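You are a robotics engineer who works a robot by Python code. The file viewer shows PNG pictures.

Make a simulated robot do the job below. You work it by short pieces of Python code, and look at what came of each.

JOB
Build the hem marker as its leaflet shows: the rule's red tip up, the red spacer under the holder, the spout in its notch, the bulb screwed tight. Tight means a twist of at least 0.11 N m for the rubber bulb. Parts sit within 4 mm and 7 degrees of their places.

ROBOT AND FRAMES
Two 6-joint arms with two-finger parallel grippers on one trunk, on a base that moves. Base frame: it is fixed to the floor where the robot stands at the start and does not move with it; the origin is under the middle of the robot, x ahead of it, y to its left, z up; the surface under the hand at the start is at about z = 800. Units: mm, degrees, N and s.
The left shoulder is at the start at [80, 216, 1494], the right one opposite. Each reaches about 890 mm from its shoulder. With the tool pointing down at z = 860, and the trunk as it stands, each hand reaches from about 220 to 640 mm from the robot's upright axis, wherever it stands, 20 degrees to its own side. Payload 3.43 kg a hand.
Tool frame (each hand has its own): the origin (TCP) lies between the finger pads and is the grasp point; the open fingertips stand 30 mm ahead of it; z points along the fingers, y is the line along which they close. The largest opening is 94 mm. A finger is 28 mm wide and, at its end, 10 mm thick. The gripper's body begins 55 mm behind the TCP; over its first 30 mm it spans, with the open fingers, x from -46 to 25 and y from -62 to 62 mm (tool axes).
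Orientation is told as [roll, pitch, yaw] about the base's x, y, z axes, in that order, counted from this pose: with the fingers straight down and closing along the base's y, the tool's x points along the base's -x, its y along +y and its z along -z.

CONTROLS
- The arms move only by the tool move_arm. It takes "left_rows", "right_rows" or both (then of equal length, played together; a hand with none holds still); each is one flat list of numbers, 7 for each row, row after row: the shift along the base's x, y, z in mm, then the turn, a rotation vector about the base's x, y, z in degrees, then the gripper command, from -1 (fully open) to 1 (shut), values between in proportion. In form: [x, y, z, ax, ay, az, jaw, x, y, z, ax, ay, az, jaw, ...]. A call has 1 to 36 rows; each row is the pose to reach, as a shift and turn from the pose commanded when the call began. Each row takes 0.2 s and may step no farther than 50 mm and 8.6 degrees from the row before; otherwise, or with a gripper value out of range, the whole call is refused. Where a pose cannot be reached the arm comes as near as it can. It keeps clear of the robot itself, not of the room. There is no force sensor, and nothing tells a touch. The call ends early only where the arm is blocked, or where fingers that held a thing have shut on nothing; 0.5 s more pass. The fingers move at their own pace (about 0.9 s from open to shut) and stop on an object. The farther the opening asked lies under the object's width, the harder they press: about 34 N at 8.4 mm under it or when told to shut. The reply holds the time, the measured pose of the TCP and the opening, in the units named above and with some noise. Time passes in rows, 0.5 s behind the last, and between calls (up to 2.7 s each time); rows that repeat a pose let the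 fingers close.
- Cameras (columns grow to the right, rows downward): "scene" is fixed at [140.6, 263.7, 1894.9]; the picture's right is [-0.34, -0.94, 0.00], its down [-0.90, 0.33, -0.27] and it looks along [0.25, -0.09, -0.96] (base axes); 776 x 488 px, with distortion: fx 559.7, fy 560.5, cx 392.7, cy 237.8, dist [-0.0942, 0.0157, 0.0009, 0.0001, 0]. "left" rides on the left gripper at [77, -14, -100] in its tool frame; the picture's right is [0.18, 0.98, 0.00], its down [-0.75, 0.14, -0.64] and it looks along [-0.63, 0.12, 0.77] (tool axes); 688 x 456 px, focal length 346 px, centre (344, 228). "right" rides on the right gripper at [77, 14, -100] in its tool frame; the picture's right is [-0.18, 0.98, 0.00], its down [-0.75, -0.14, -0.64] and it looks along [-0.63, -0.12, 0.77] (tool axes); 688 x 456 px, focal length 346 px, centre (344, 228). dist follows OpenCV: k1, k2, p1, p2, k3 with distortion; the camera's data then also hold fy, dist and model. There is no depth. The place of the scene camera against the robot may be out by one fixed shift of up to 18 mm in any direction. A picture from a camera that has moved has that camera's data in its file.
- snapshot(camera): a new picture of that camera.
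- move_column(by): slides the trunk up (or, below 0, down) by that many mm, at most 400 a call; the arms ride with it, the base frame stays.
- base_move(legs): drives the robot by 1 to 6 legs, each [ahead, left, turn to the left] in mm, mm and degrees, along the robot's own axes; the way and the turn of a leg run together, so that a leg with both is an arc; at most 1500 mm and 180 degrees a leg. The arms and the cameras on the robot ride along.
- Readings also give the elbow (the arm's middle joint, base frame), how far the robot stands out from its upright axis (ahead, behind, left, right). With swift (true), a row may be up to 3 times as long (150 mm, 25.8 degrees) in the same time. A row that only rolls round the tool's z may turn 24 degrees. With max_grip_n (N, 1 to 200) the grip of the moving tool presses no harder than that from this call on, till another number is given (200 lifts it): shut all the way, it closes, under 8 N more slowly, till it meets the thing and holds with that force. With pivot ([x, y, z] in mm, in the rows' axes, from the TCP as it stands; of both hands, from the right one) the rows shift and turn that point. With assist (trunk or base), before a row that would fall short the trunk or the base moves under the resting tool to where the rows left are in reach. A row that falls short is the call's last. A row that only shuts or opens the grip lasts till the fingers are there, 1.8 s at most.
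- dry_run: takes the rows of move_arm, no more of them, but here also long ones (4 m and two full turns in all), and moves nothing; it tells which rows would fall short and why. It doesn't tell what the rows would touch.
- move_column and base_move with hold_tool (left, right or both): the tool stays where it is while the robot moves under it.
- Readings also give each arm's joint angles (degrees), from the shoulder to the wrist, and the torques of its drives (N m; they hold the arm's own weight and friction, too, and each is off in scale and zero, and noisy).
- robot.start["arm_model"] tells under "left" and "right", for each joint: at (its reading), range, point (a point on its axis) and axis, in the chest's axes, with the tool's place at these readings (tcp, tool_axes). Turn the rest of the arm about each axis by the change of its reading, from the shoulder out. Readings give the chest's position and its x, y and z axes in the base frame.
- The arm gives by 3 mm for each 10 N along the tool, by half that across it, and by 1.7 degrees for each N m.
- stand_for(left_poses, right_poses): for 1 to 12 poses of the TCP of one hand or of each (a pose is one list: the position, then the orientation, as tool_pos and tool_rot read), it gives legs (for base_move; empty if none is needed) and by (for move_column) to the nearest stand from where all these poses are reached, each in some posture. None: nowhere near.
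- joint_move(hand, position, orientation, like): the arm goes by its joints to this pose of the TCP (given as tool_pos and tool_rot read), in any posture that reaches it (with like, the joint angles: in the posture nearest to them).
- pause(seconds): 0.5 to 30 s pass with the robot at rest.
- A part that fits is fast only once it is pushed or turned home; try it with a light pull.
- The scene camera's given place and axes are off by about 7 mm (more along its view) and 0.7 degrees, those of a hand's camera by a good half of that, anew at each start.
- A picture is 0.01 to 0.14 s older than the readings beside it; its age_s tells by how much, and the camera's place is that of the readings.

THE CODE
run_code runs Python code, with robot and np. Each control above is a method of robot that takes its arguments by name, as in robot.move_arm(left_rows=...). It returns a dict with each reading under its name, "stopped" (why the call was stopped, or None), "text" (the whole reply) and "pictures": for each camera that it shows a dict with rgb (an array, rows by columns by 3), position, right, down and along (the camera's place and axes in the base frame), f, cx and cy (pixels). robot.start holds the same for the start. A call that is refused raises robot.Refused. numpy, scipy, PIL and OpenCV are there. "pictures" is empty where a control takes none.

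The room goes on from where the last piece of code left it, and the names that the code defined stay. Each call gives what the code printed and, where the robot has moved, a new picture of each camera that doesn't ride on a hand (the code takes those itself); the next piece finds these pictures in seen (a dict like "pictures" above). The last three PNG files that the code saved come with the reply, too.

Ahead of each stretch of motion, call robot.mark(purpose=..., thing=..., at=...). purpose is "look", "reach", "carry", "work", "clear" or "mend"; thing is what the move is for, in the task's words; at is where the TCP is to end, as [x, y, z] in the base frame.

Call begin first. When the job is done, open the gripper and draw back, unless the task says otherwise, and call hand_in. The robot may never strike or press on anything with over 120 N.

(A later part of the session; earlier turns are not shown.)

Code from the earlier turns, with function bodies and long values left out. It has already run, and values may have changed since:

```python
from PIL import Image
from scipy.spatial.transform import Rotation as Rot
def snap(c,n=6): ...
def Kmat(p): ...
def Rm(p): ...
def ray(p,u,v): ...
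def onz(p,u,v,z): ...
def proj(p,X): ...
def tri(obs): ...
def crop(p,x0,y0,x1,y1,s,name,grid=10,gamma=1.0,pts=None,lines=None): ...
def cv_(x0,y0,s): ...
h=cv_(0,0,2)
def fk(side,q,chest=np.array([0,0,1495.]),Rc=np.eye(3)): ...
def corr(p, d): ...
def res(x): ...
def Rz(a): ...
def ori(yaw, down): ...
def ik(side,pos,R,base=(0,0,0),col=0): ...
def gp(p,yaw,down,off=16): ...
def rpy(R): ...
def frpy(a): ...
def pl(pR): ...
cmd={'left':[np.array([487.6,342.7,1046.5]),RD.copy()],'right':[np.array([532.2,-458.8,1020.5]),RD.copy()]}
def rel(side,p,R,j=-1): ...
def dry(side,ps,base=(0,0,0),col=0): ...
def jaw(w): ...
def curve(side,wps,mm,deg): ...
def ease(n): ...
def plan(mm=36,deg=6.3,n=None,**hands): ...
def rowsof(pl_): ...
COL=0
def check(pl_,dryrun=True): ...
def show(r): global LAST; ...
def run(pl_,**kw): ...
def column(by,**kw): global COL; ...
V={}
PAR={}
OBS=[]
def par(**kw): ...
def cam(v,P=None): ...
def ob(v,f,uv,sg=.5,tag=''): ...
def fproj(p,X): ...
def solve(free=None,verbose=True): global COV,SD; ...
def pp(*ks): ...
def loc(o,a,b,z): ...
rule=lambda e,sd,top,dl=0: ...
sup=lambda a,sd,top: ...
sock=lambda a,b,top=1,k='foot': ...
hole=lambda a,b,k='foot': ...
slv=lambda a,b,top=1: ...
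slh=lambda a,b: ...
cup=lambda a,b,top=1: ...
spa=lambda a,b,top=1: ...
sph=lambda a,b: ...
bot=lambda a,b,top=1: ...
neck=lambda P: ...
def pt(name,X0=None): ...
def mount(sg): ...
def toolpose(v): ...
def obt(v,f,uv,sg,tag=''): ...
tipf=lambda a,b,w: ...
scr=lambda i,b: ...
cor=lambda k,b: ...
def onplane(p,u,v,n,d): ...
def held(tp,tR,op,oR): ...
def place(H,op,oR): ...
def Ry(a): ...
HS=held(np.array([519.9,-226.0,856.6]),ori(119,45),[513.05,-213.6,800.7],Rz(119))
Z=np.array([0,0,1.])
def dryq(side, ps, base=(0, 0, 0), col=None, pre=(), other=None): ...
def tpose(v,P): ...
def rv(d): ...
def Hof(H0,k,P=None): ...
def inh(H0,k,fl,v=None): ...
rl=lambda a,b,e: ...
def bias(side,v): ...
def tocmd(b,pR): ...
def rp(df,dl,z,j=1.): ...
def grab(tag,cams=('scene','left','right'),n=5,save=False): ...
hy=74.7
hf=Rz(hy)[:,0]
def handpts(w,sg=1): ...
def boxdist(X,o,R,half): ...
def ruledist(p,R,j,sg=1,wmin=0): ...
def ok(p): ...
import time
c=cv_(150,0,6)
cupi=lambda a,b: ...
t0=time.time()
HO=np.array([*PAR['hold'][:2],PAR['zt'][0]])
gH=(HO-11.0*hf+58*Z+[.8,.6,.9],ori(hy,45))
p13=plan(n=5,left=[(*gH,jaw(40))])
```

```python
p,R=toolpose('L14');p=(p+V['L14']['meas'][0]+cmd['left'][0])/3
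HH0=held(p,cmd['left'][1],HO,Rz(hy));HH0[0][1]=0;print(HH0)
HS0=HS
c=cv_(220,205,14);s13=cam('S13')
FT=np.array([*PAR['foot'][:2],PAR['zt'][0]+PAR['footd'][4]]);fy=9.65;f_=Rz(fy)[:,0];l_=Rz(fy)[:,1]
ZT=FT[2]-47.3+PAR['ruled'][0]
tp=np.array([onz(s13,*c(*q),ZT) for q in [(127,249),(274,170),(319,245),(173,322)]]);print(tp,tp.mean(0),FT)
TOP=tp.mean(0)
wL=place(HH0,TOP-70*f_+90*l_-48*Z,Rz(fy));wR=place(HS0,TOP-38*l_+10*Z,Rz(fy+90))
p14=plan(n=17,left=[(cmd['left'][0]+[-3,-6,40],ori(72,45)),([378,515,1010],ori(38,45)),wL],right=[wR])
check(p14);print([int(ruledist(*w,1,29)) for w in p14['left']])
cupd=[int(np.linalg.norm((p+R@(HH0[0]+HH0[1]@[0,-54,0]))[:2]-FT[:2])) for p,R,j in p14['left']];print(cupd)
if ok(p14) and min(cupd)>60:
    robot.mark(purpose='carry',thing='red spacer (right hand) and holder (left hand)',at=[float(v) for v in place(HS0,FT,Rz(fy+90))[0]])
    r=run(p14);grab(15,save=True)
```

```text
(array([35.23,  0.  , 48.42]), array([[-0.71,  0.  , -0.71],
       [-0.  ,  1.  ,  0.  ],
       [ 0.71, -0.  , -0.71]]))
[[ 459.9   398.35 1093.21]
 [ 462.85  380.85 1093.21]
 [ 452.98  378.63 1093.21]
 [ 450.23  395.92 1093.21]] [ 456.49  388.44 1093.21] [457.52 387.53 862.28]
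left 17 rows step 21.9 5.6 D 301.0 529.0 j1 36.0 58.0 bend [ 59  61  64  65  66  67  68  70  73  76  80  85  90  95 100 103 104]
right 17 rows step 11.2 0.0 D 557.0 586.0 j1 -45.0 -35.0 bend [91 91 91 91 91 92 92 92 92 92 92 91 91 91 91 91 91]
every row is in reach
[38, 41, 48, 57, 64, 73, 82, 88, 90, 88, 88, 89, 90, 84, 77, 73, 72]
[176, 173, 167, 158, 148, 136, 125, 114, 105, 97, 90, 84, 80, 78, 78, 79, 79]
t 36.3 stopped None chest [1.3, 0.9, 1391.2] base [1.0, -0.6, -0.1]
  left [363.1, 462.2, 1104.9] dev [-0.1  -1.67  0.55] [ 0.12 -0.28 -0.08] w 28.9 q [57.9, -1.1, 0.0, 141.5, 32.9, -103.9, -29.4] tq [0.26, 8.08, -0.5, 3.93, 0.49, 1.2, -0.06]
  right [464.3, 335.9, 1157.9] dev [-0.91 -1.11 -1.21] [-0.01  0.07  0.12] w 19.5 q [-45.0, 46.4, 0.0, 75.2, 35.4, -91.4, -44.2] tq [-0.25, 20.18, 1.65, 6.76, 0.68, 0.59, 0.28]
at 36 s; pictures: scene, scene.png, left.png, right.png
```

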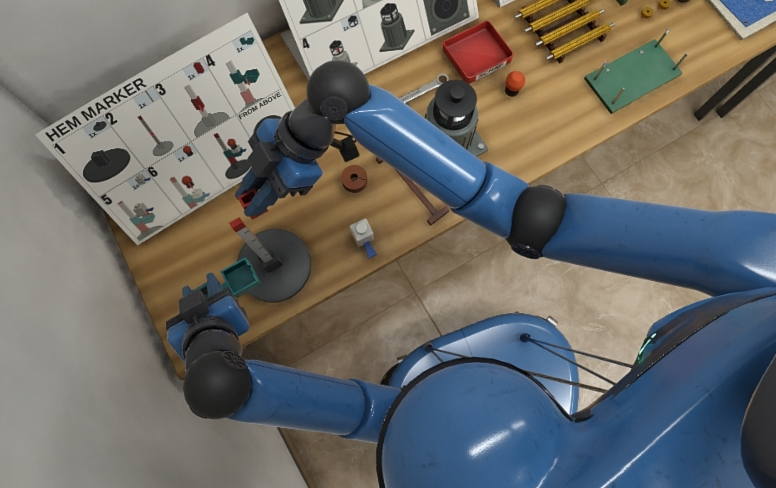

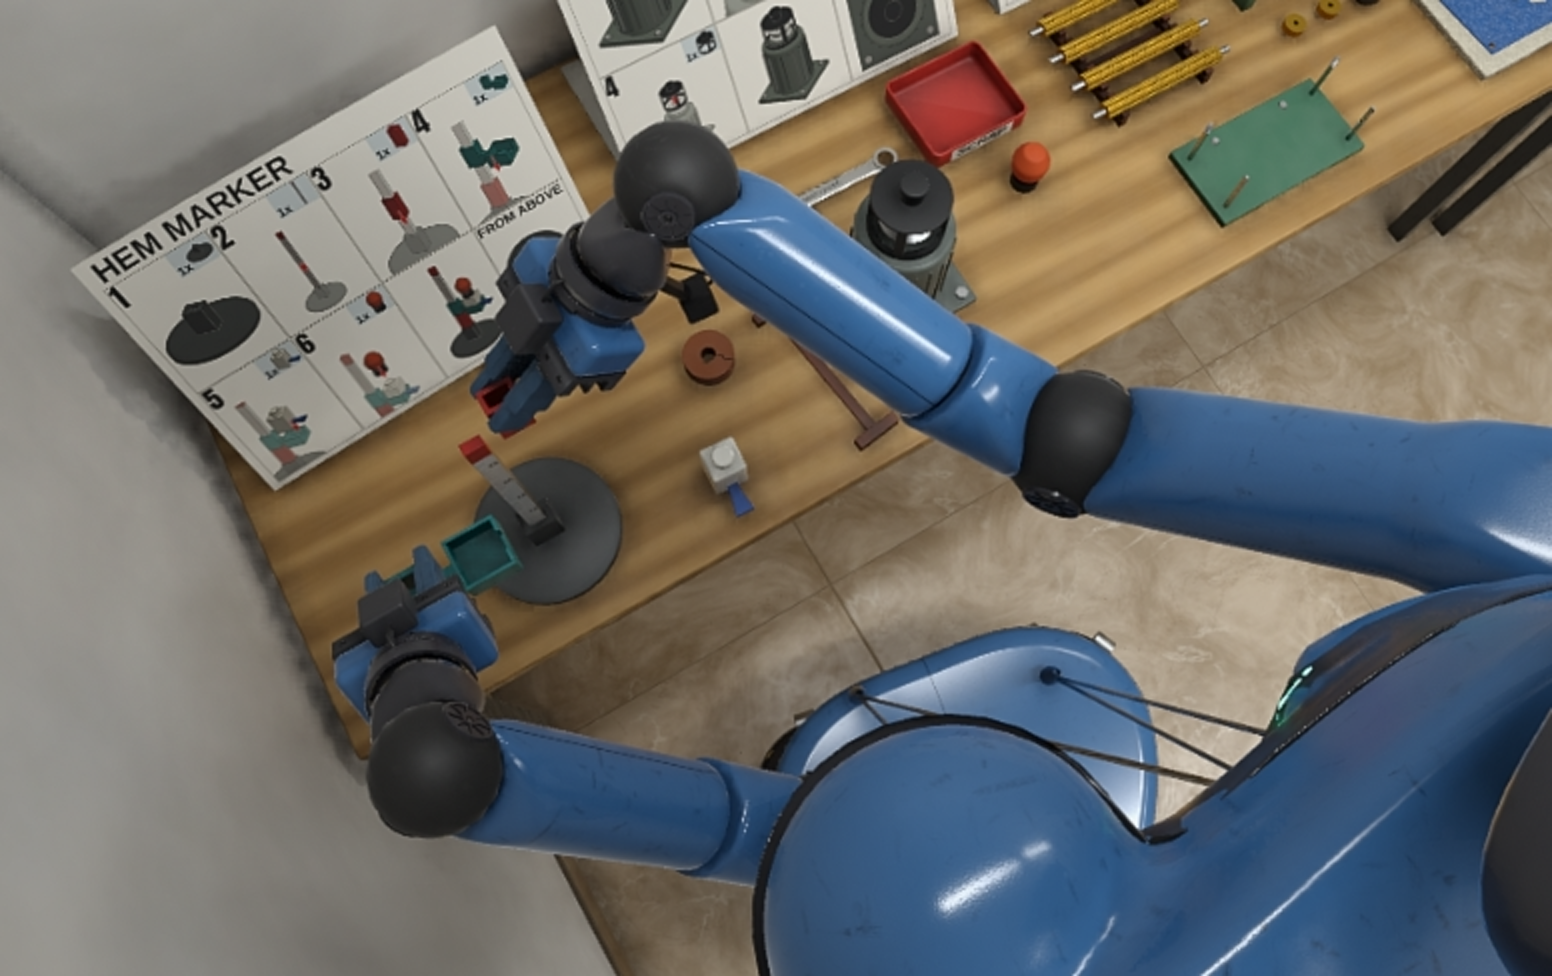

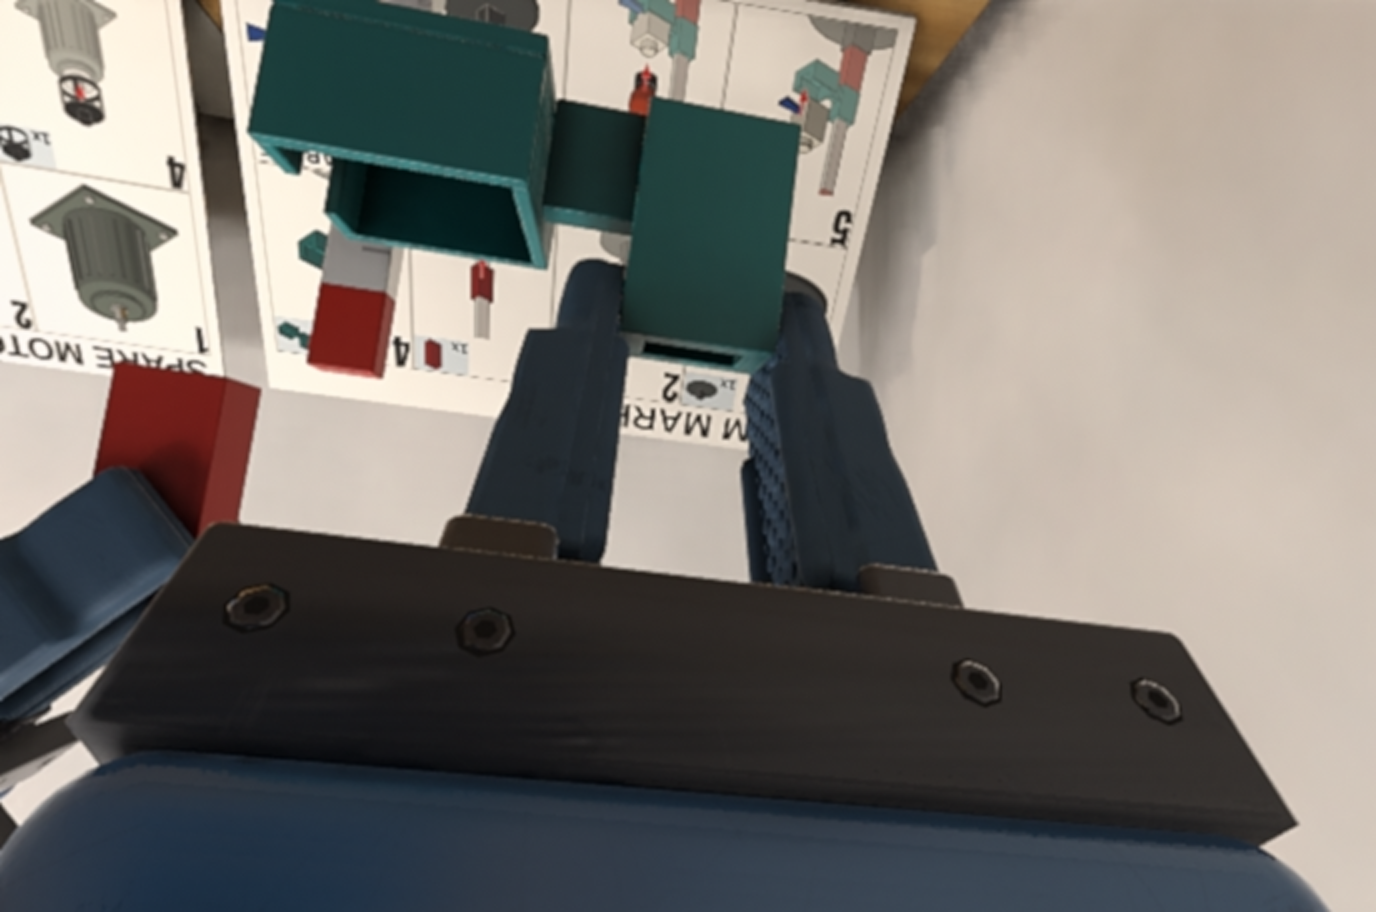

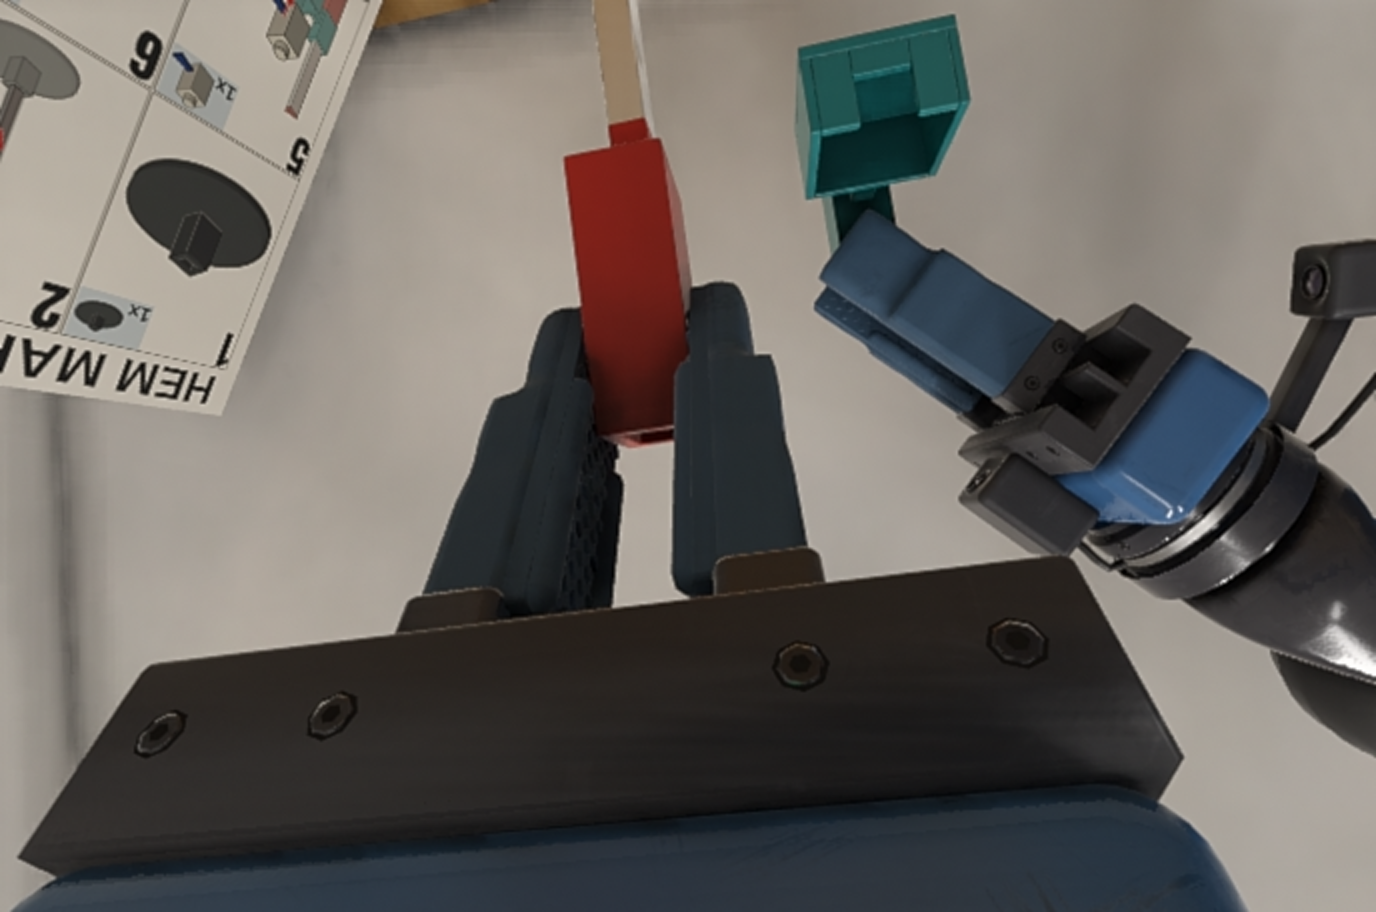

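```python
for a in (0,10,20,27):
    print(a,[np.array(ik(s_,*cmd[s_],(0,0,a),COL)).round() for s_ in cmd])
print(np.array(ik('right',*place(HS0,FT,Rz(fy+90)),(0,0,27),COL)))
for y in (-30,0,30): print(np.array(ik('right',*gp([657,-226,840],y,45,17),(0,0,27),COL)))
robot.mark(purpose='carry',thing='red spacer',at=[float(v) for v in place(HS0,FT,Rz(fy+90))[0]])
r=robot.base_move(legs=[[0,0,27]],hold_tool='both');show(r);print(r['text'])
grab(16,save=True)
```

```text
0 [array([301.,  58.,  -1., 141., 104.]), array([586., -45.,  47.,  75.,  91.])]
10 [array([314.,  40.,   1., 138., 101.]), array([549., -36.,  41.,  86.,  95.])]
20 [array([336.,  24.,   5., 134.,  98.]), array([511., -27.,  36.,  96.,  99.])]
27 [array([356.,  14.,   8., 130.,  97.]), array([483., -21.,  32., 103., 101.])]
[598.15 -23.81  23.68  70.67  65.77]
[530.05  25.61  -0.44  91.1   53.46]
[520.96  38.93  -2.64  93.49  47.06]
[550.38  49.85   4.38  85.53  64.65]
t 40.6 stopped None chest [1.3, 0.9, 1391.2] base [5.6, -1.2, 25.5]
  left [373.6, 453.6, 1104.9] dev [ 10.4  -10.27   0.55] [ 0.14  0.02 -1.31] w 28.9 q [13.3, 7.4, 0.0, 130.9, 21.2, -96.9, -20.0] tq [0.48, 11.71, -0.44, 4.15, 0.38, 1.14, -0.03]
  right [471.2, 325.0, 1157.9] dev [  5.99 -12.01  -1.21] [-0.23  0.18 -1.24] w 19.5 q [-20.6, 32.0, 0.0, 103.2, 34.7, -101.5, -34.4] tq [-0.2, 16.58, 1.59, 5.96, 0.63, 0.87, 0.18]
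t: 40.6
left_tool_pos: [373.6, 453.6, 1104.9]
left_tool_rot: [0.2, -45.0, 8.2]
left_gripper_width: 28.9
left_joint angles: [13.3, 7.4, 0.0, 130.9, 21.2, -96.9, -20.0]
left_joint torques: [0.48, 11.71, -0.44, 4.15, 0.38, 1.14, -0.03]
left_elbow: [40.6, 279.4, 1038.2]
right_tool_pos: [471.2, 325.0, 1157.9]
right_tool_rot: [0.3, -44.8, 98.2]
right_gripper_width: 19.5
right_joint angles: [-20.6, 32.0, 0.0, 103.2, 34.7, -101.5, -34.4]
right_joint torques: [-0.2, 16.58, 1.59, 5.96, 0.63, 0.87, 0.18]
right_elbow: [318.0, 0.4, 1102.8]
trunk travel left (down, up): [-723.0, 117.0]
robot x, y, heading: [5.6, -1.2, 25.5]
stands out: [606.0, 384.0, 365.0, 365.0]
chest position: [1.3, 0.9, 1391.2]
chest axes: [[0.9015, 0.4328, -0.0006], [-0.4328, 0.9015, -0.0002], [0.0005, 0.0004, 1.0]]
at 41 s; pictures: scene, scene.png, left.png, right.png
```

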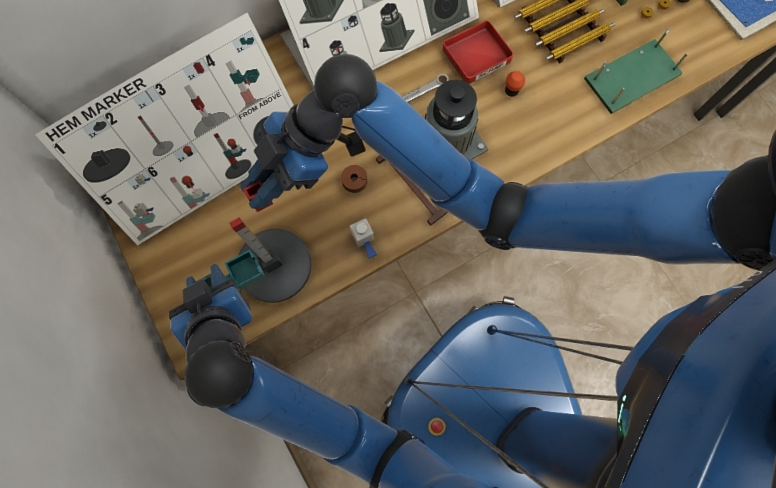

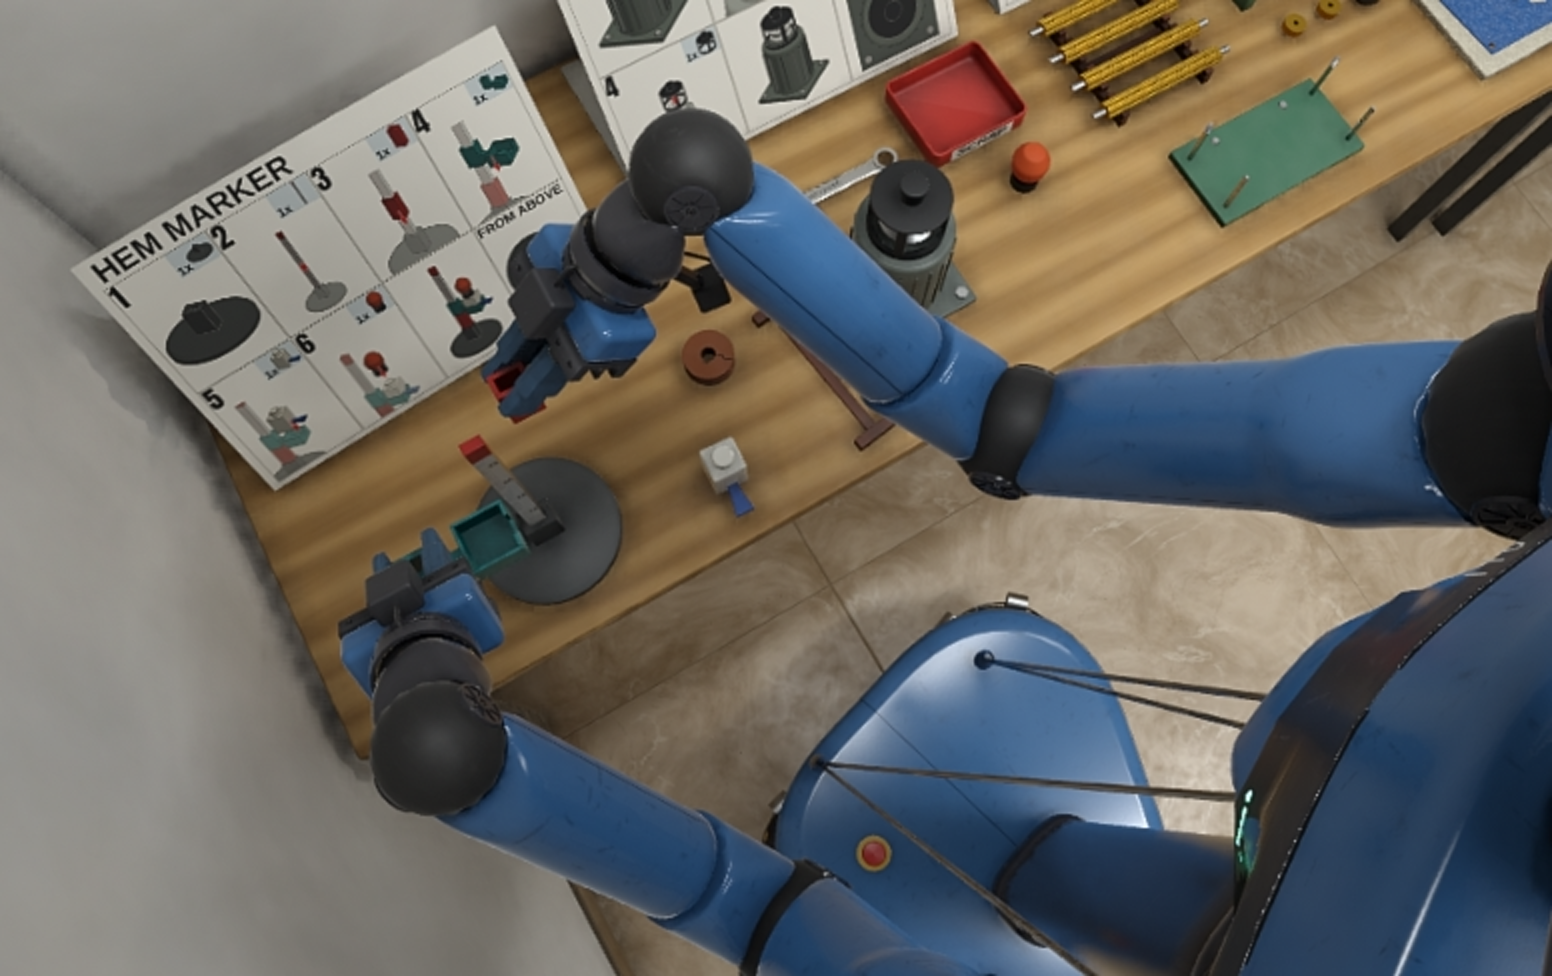

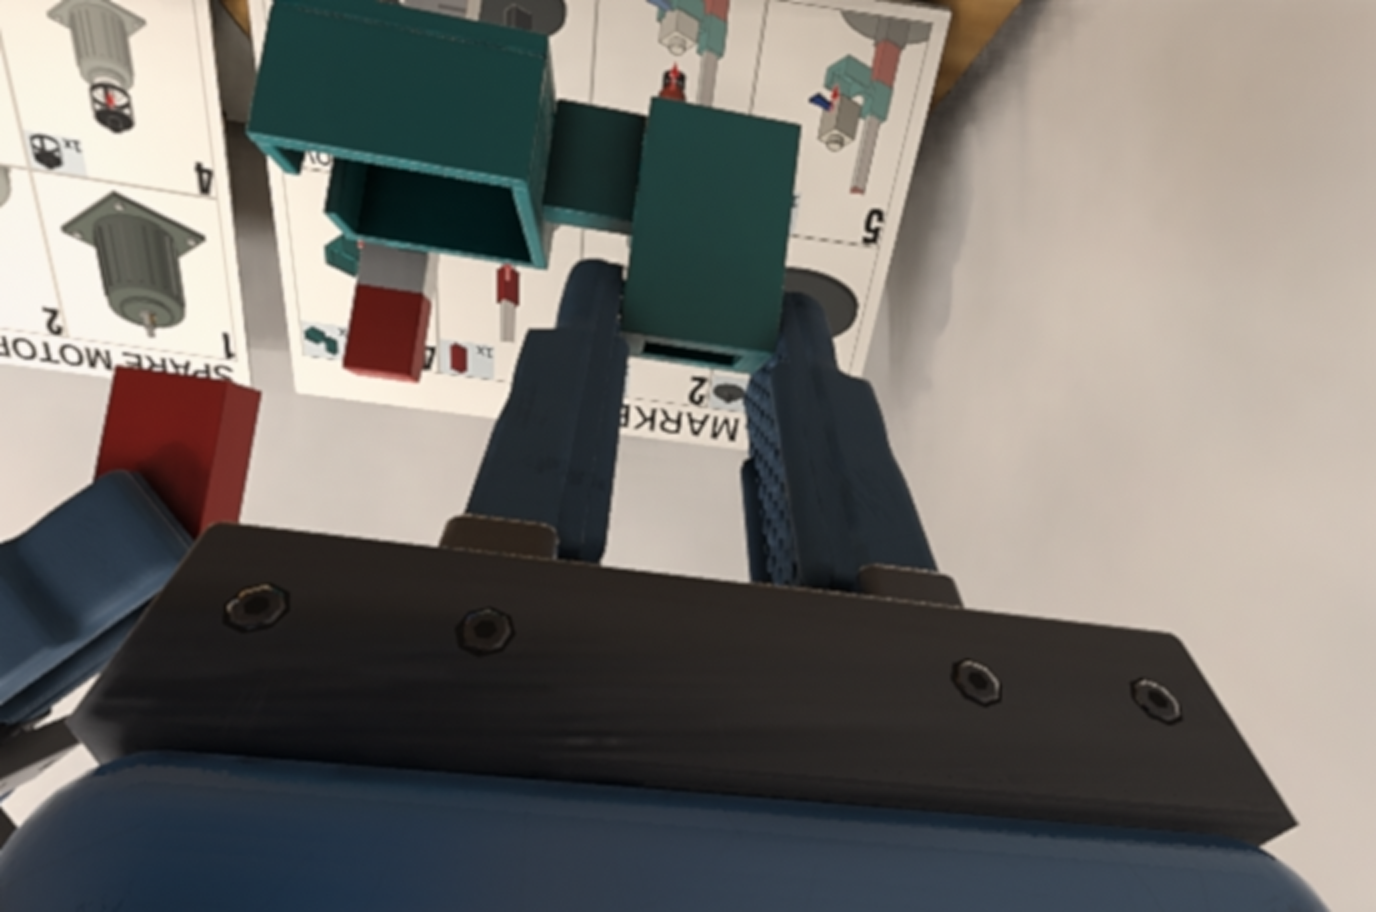

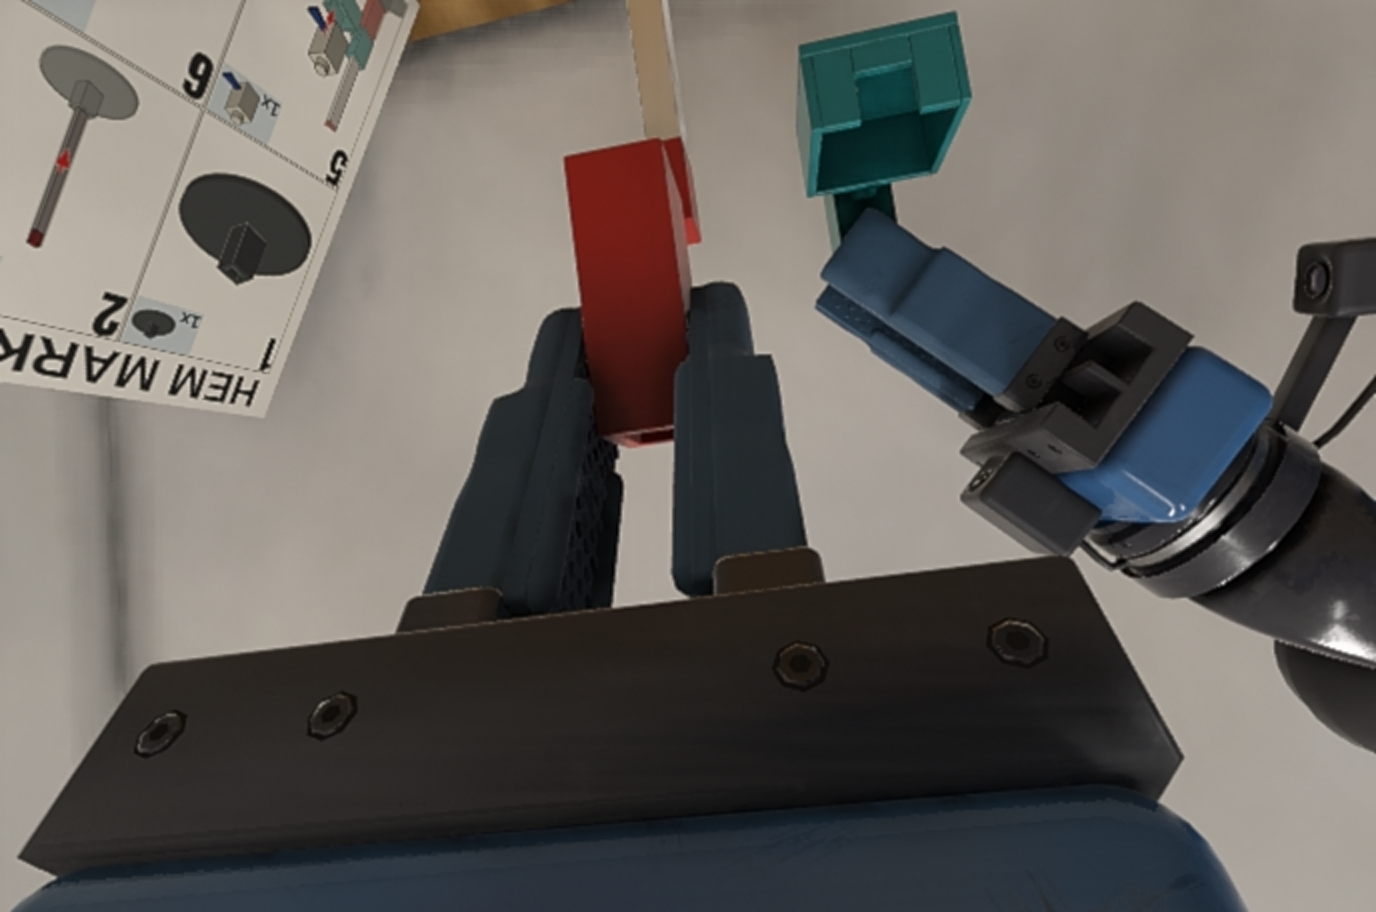

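```python
BASE=(0.5,0.5,25.65)
for s_ in cmd: cmd[s_]=[Rz(-1.35)@cmd[s_][0],Rz(-1.35)@cmd[s_][1]];V[s_[0].upper()+'16']['cmd']=[cmd[s_][0].copy(),cmd[s_][1].copy()]
for v in ['L15','R15','L16','R16']: b=bias('',v);print(v,b[0],np.degrees(Rot.from_matrix(b[1]).as_rotvec()),V[v]['meas'][0]-V[v]['cmd'][0])
a=crop(V['L15'],45,130,225,215,8,'a.png',gamma=.7);b=crop(V['L16'],45,130,225,215,8,'a.png',gamma=.7);Image.fromarray(np.vstack([a,b])).save('a.png')
crop(V['R16'],270,0,500,135,6,'b.png',gamma=.6)
crop(V['L16'],115,0,410,195,5,'c.png',gamma=.5)
```

```text
L15 [-1.3  -2.41  0.12] [ 0.11 -0.18  0.25] [-0.1  -1.67  0.55]
R15 [-1.33 -0.66 -2.77] [-0.14  0.25  0.18] [-0.91 -1.11 -1.21]
L16 [-0.76 -2.63  0.27] [ 0.05 -0.18  0.14] [-0.42 -1.58  0.55]
R16 [-1.74 -0.37 -2.64] [-0.17  0.21  0.03] [-1.83 -0.95 -1.21]
at 41 s; pictures: a.png, b.png, c.png
```

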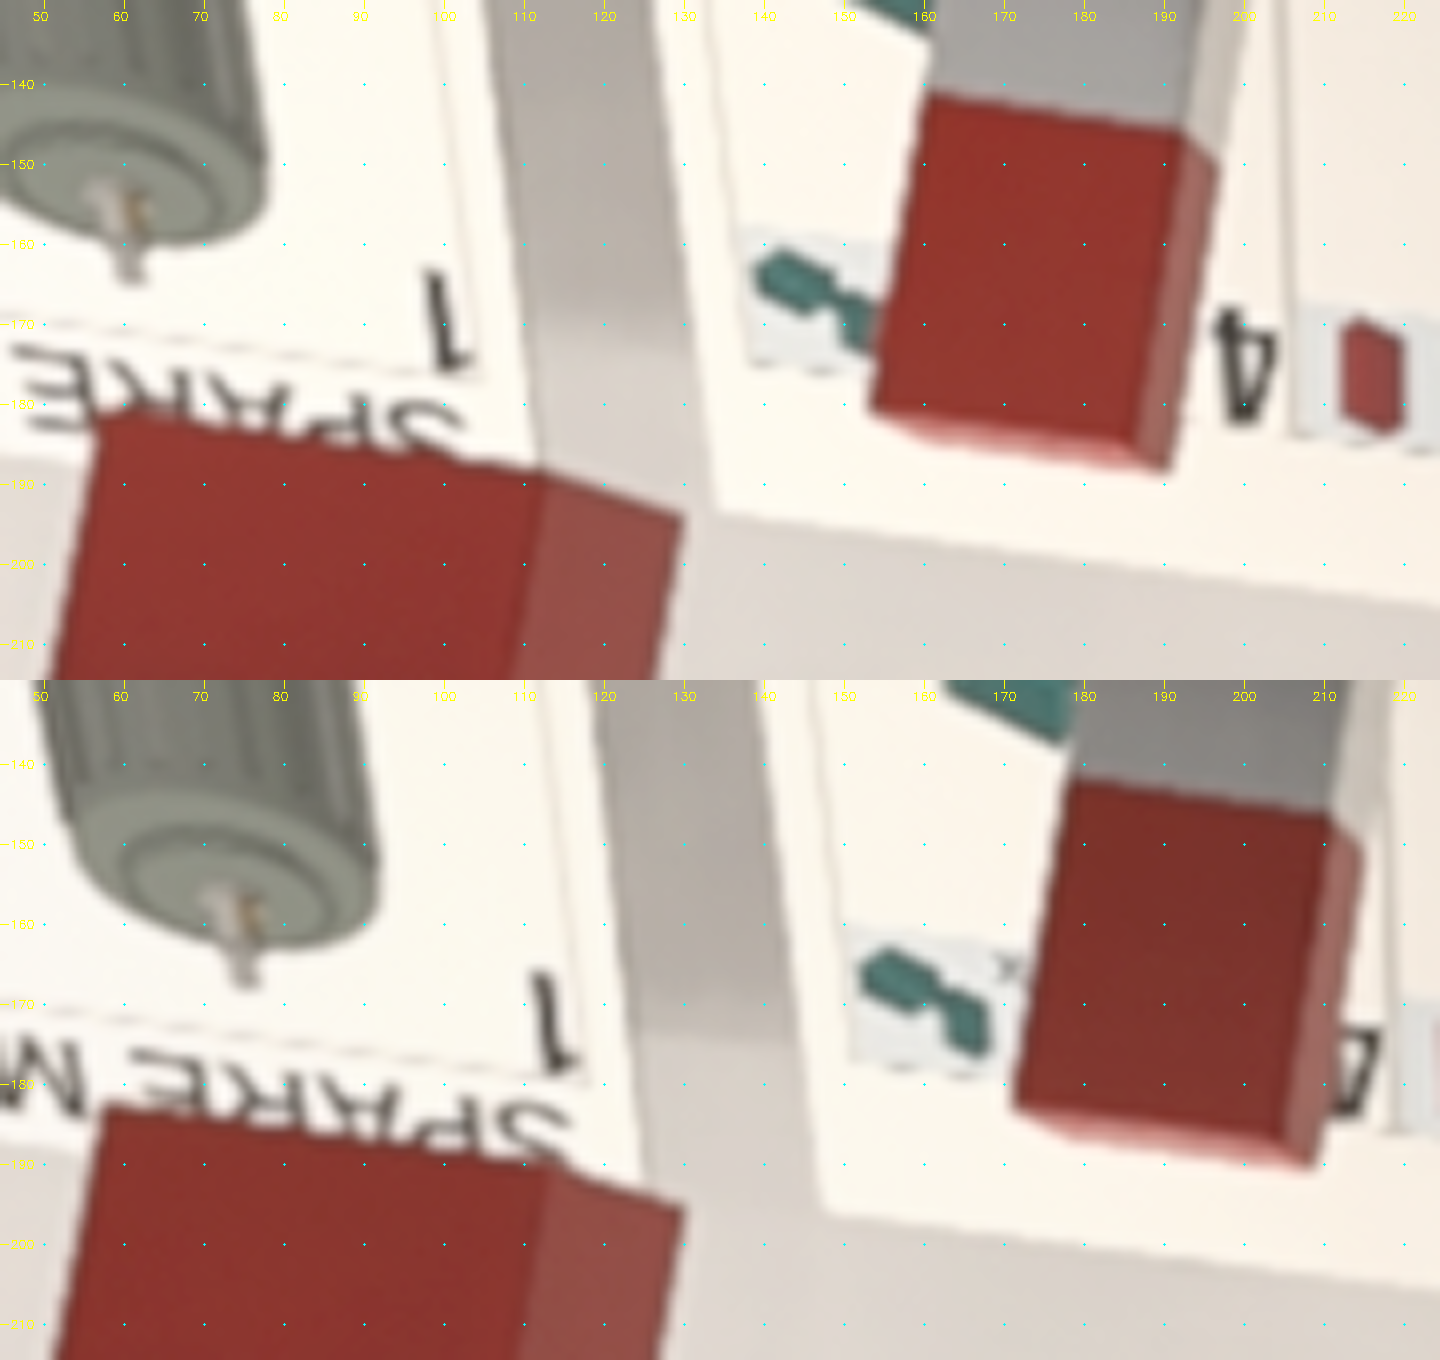

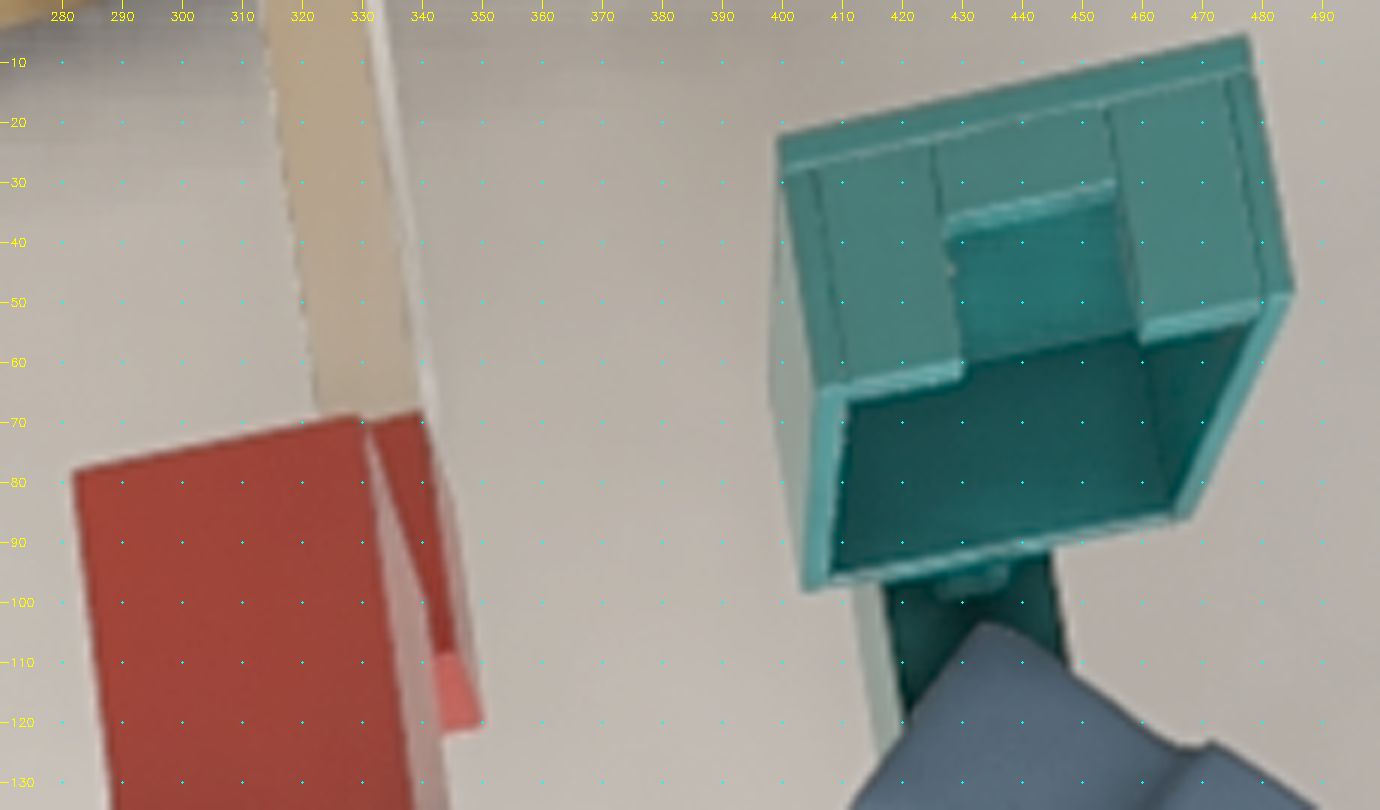

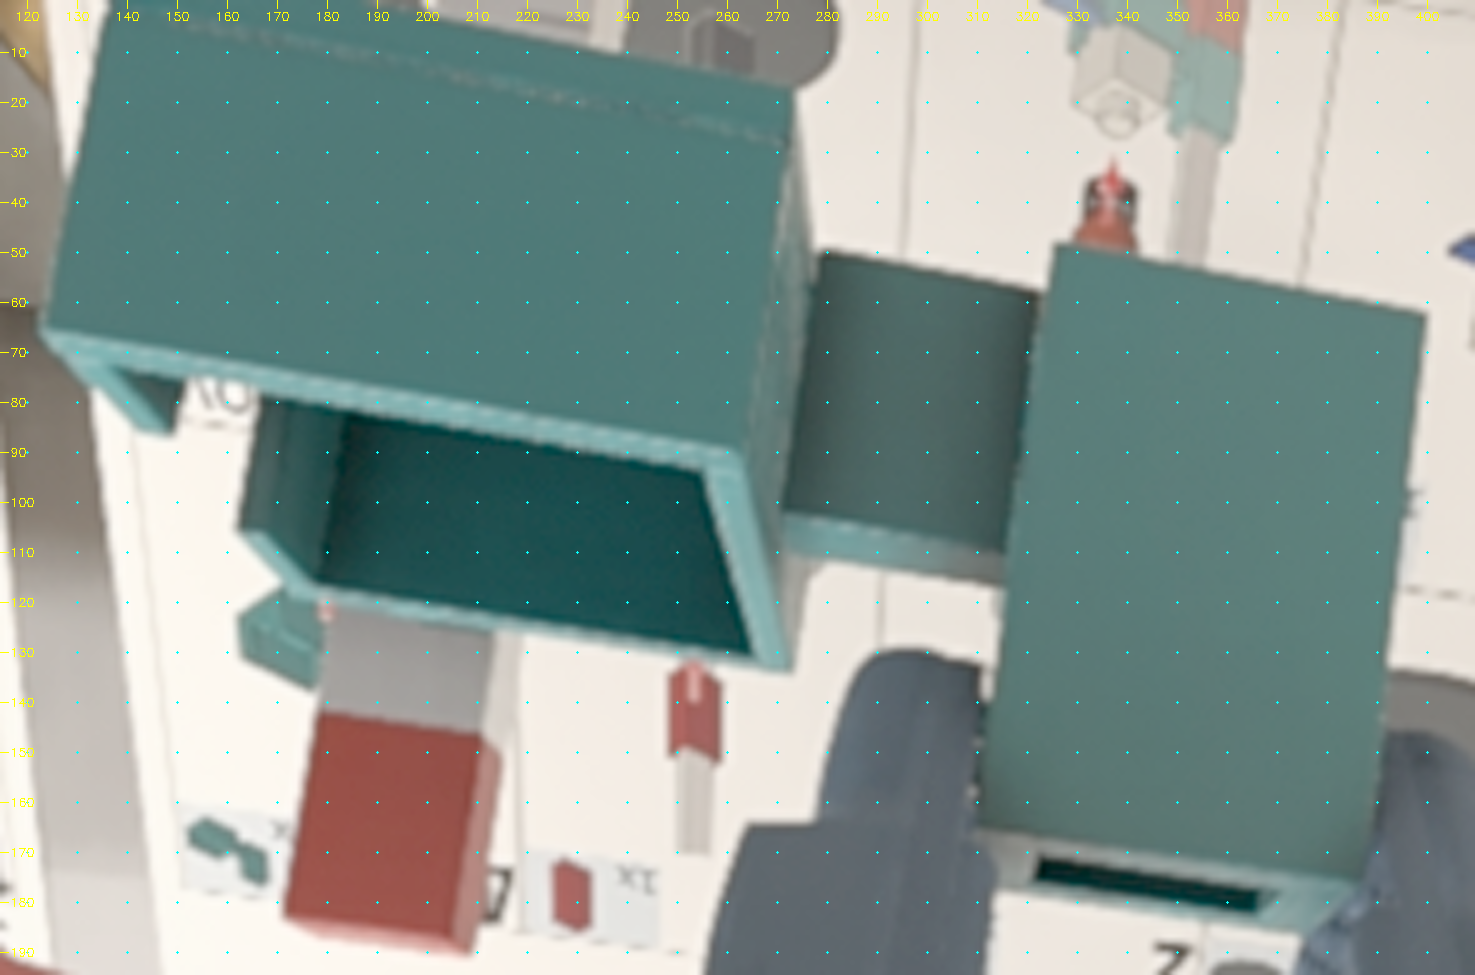

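```python
par(top=([456.5,388.4,9.7],[5,5,1.5]),topz=(1093.2,1.5),topd=([9.8,17.8,22],[.4,.4,2]),hs=(np.zeros(6),[1.5,.3,1.5,.3,1,.3]),hh=(np.zeros(6),[1.5,.3,1.5,.4,1,.4]))
top=lambda a,b,low=0,k='top':(lambda P:loc(P[k],a*P['topd'][0]/2,b*P['topd'][1]/2,P['topz'][0]-low*P['topd'][2]))
sl=lambda a,b,e:(lambda P:np.array([a*P['spad'][1]/2,b*P['spad'][0]/2,e*P['spad'][4]]))
hl=lambda a,b,e:(lambda P:np.array([a*P['holdd'][1]/2,b*P['holdd'][0]/2,e*P['holdd'][4]]))
cl=lambda a,b,e:(lambda P:np.array([a*P['holdd'][6]/2,-P['holdd'][5]+b*P['holdd'][6]/2,e*P['holdd'][7]]))
c=cv_(220,205,14)
for ab,q in [((1,1),(127,249)),((1,-1),(274,170)),((-1,-1),(319,245)),((-1,1),(173,322))]: ob('S13',top(*ab),c(*q),.35)
c=cv_(45,130,8)
for n,dy,T,Sx in [('15',0,[(867,410),(1133,446),(1170,477),(926,91),(1184,131),(1221,165)],[(98,413),(547,472),(686,515)]),('16',680,[(1010,1107),(1284,1143),(1315,1172),(1068,777),(1331,818),(1366,850)],[(104,1103),(552,1163),(688,1207)])]:
    for f,q in zip([top(-1,-1),top(-1,1),top(1,1),top(-1,-1,1),top(-1,1,1),top(1,1,1)],T): ob('L'+n,f,c(q[0],q[1]-dy),.35,str(q))
    for f,q in zip([sl(-1,1,0),sl(1,1,0),sl(1,-1,0)],Sx): ob('L'+n,inh(HS0,'hs',f,'R'+n),c(q[0],q[1]-dy),.4,str(q))
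c=cv_(270,0,6)
for f,q in [(top(-1,-1,1),(422,409)),(top(-1,-1),(460,653)),(top(-1,1),(484,726))]: ob('R16',f,c(*q),.35,str(q))
for f,q in [(cl(1,-1,0),(776,134)),(cl(-1,-1,0),(1247,32)),(cl(-1,-1,1),(1296,291)),(cl(1,-1,1),(819,388)),(cl(1,1,1),(802,594)),(cl(-1,1,1),(1190,518))]: ob('R16',inh(HH0,'hh',f,'L16'),c(*q),.4,str(q))
for f,q in [(sl(-1,-1,0),(72,470)),(sl(-1,1,0),(360,412))]: obt('RT',inh(HS0,'hs',f),c(*q),.35,'hs')
obt('RT',inh(HS0,'hs',sl(-1,-1,1)),(297.5,217.3),.7,'hs')
ob('R15',top(1,-1,1),h(609,124),.5);ob('R15',top(-1,-1,1),h(645,117),.5)
c=cv_(115,0,5)
for f,q in [(hl(-1,-1,0),(1055,242)),(hl(-1,1,0),(1427,313)),(hl(-1,1,1),(1362,880)),(hl(-1,-1,1),(978,826)),(cl(-1,1,0),(796,89)),(cl(-1,1,1),(740,452)),(cl(1,1,1),(793,673)),(cl(-1,-1,1),(43,327)),(cl(1,-1,1),(298,598))]: obt('LT',inh(HH0,'hh',f),c(*q),.4,'hh'+str(q))
ob('S0',pt('leafTR',[800,250,1030]),(248.3,12.8),.6);ob('S0',pt('leafTL',[700,660,1030]),(35.5,133.5),.6)
c=cv_(45,130,8);ob('L15',pt('leafTR'),c(717,513));ob('L16',pt('leafTR'),c(824,1213-680));ob('R15',pt('leafTL'),h(221,415),.7);ob('R16',pt('leafTL'),h(265,417),.7);ob('R5',pt('leafTL'),h(350,564),.7)
ob('L15',pt('leafL'),h(917,19),.8);ob('L16',pt('leafL'),h(951,11),.8)
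solve();pp('top','topz','topd','hs','hh','spad','holdd','foot','zt','footd')
for v in ['L15','R15','L16','R16']: b=bias('',v);print(v,b[0],np.degrees(Rot.from_matrix(b[1]).as_rotvec()))
def state(v,H0,k,ref):
    H=Hof(H0,k);p,R=tpose(v,PAR);print(v,'offset f,l,z',Rz(fy).T@(p+R@H[0]-ref),'rpy',Rot.from_matrix(R@H[1]).as_euler('xyz',degrees=True),'bias',bias('',v)[0]);return H
TOP=np.r_[PAR['top'][:2],PAR['topz']];HS=state('R16',HS0,'hs',TOP);HH=state('L16',HH0,'hh',TOP)
```

```text
cost 161.93127925536987 n 284
S0 rms 0.58 [('', [-0.4, 4.8]), ('', [2.0, 1.6])]
L0 rms 0.35 []
R0 rms 0.22 []
L1 rms 0.27 []
R1 rms 0.34 []
LT rms 0.43 []
RT rms 0.32 []
L2 rms 0.20 []
R2 rms 0.31 []
L5 rms 0.48 []
R5 rms 0.36 []
S5 rms 0.27 []
L6 rms 0.34 []
R6 rms 0.22 []
S6 rms 0.25 []
L7 rms 0.16 []
R7 rms 0.21 []
L13 rms 0.44 [('(691, 479)', [0.3, -1.5])]
S13 rms 0.28 []
L15 rms 0.29 []
L16 rms 0.28 []
R16 rms 0.19 []
R15 rms 0.19 []
top [456.62 387.75   9.32] +- [0.33 0.3  0.55]
topz [1093.22] +- [0.38]
topd [ 9.3  17.18 22.63] +- [0.24 0.12 0.13]
hs [ 0.03 -0.    0.08  0.25  0.03 -0.09] +- [0.37 0.16 0.33 0.22 0.33 0.27]
hh [ 1.56 -0.04  0.48 -0.01 -0.02  0.23] +- [0.38 0.13 0.31 0.12 0.19 0.15]
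spad [18.72 26.71 11.23 18.36 53.85] +- [0.15 0.18 0.28 0.71 0.21]
holdd [28.38 20.55 19.12 10.27 44.03 53.63 42.74 25.14] +- [0.13 0.31 0.21 0.42 0.15 0.13 0.11 0.12]
foot [457.26 387.34   9.59] +- [0.31 0.27 0.21]
zt [800.8] +- [0.37]
footd [24.17 32.18 10.69 18.32 61.43 13.86] +- [0.16 0.16 0.2  0.2  0.4  1.78]
L15 [-1.18 -2.55  0.34] [ 0.09 -0.23  0.21]
R15 [-1.73 -0.69 -2.29] [-0.1   0.25  0.22]
L16 [-0.63 -2.52 -0.39] [ 0.1  -0.14  0.14]
R16 [-1.62 -0.26 -2.47] [-0.16  0.17  0.01]
R16 offset f,l,z [  4.34 -49.59   7.56] rpy [ 0.45  0.17 98.23] bias [-1.62 -0.26 -2.47]
L16 offset f,l,z [-60.12  77.75 -47.9 ] rpy [ 0.06 -0.18  8.67] bias [-0.63 -2.52 -0.39]
at 41 s; pictures: none, as the robot has not moved
```

```python
OBS[:]=[o for o in OBS if not(o[0]=='S0' and (np.allclose(o[2],(248.3,12.8)) or np.allclose(o[2],(35.5,133.5))))]
bR=bias('','R16')
p15=plan(n=6,right=[tocmd(bR,place(HS,TOP+3*Z,Rz(99.55)))]);p15['right'].append(p15['right'][-1])
robot.mark(purpose='carry',thing='red spacer',at=[float(v) for v in place(HS0,FT,Rz(fy+90))[0]])
r=run(p15);grab(17)
crop(V['L17'],140,135,240,220,10,'a.png',gamma=.7)
crop(V['R17'],270,20,360,110,10,'b.png',gamma=.6)
```

```text
t 42.8 stopped None chest [1.4, 0.9, 1391.2] base [5.6, -1.2, 25.5]
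  left [373.7, 453.6, 1104.9] dev [-0.32 -1.58  0.55] [0.14 0.02 0.04] w 28.9 q [13.3, 7.4, 0.0, 130.9, 21.1, -96.9, -20.0] tq [0.5, 11.32, -0.3, 4.43, 0.39, 1.17, -0.1]
  right [457.7, 372.6, 1153.5] dev [-2.65 -1.33 -1.01] [-0.17 -0.    0.15] w 19.5 q [-25.3, 35.1, 0.0, 96.2, 32.1, -96.7, -35.0] tq [0.19, 17.14, 1.72, 5.72, 0.6, 0.57, 0.23]
at 43 s; pictures: scene, a.png, b.png
```

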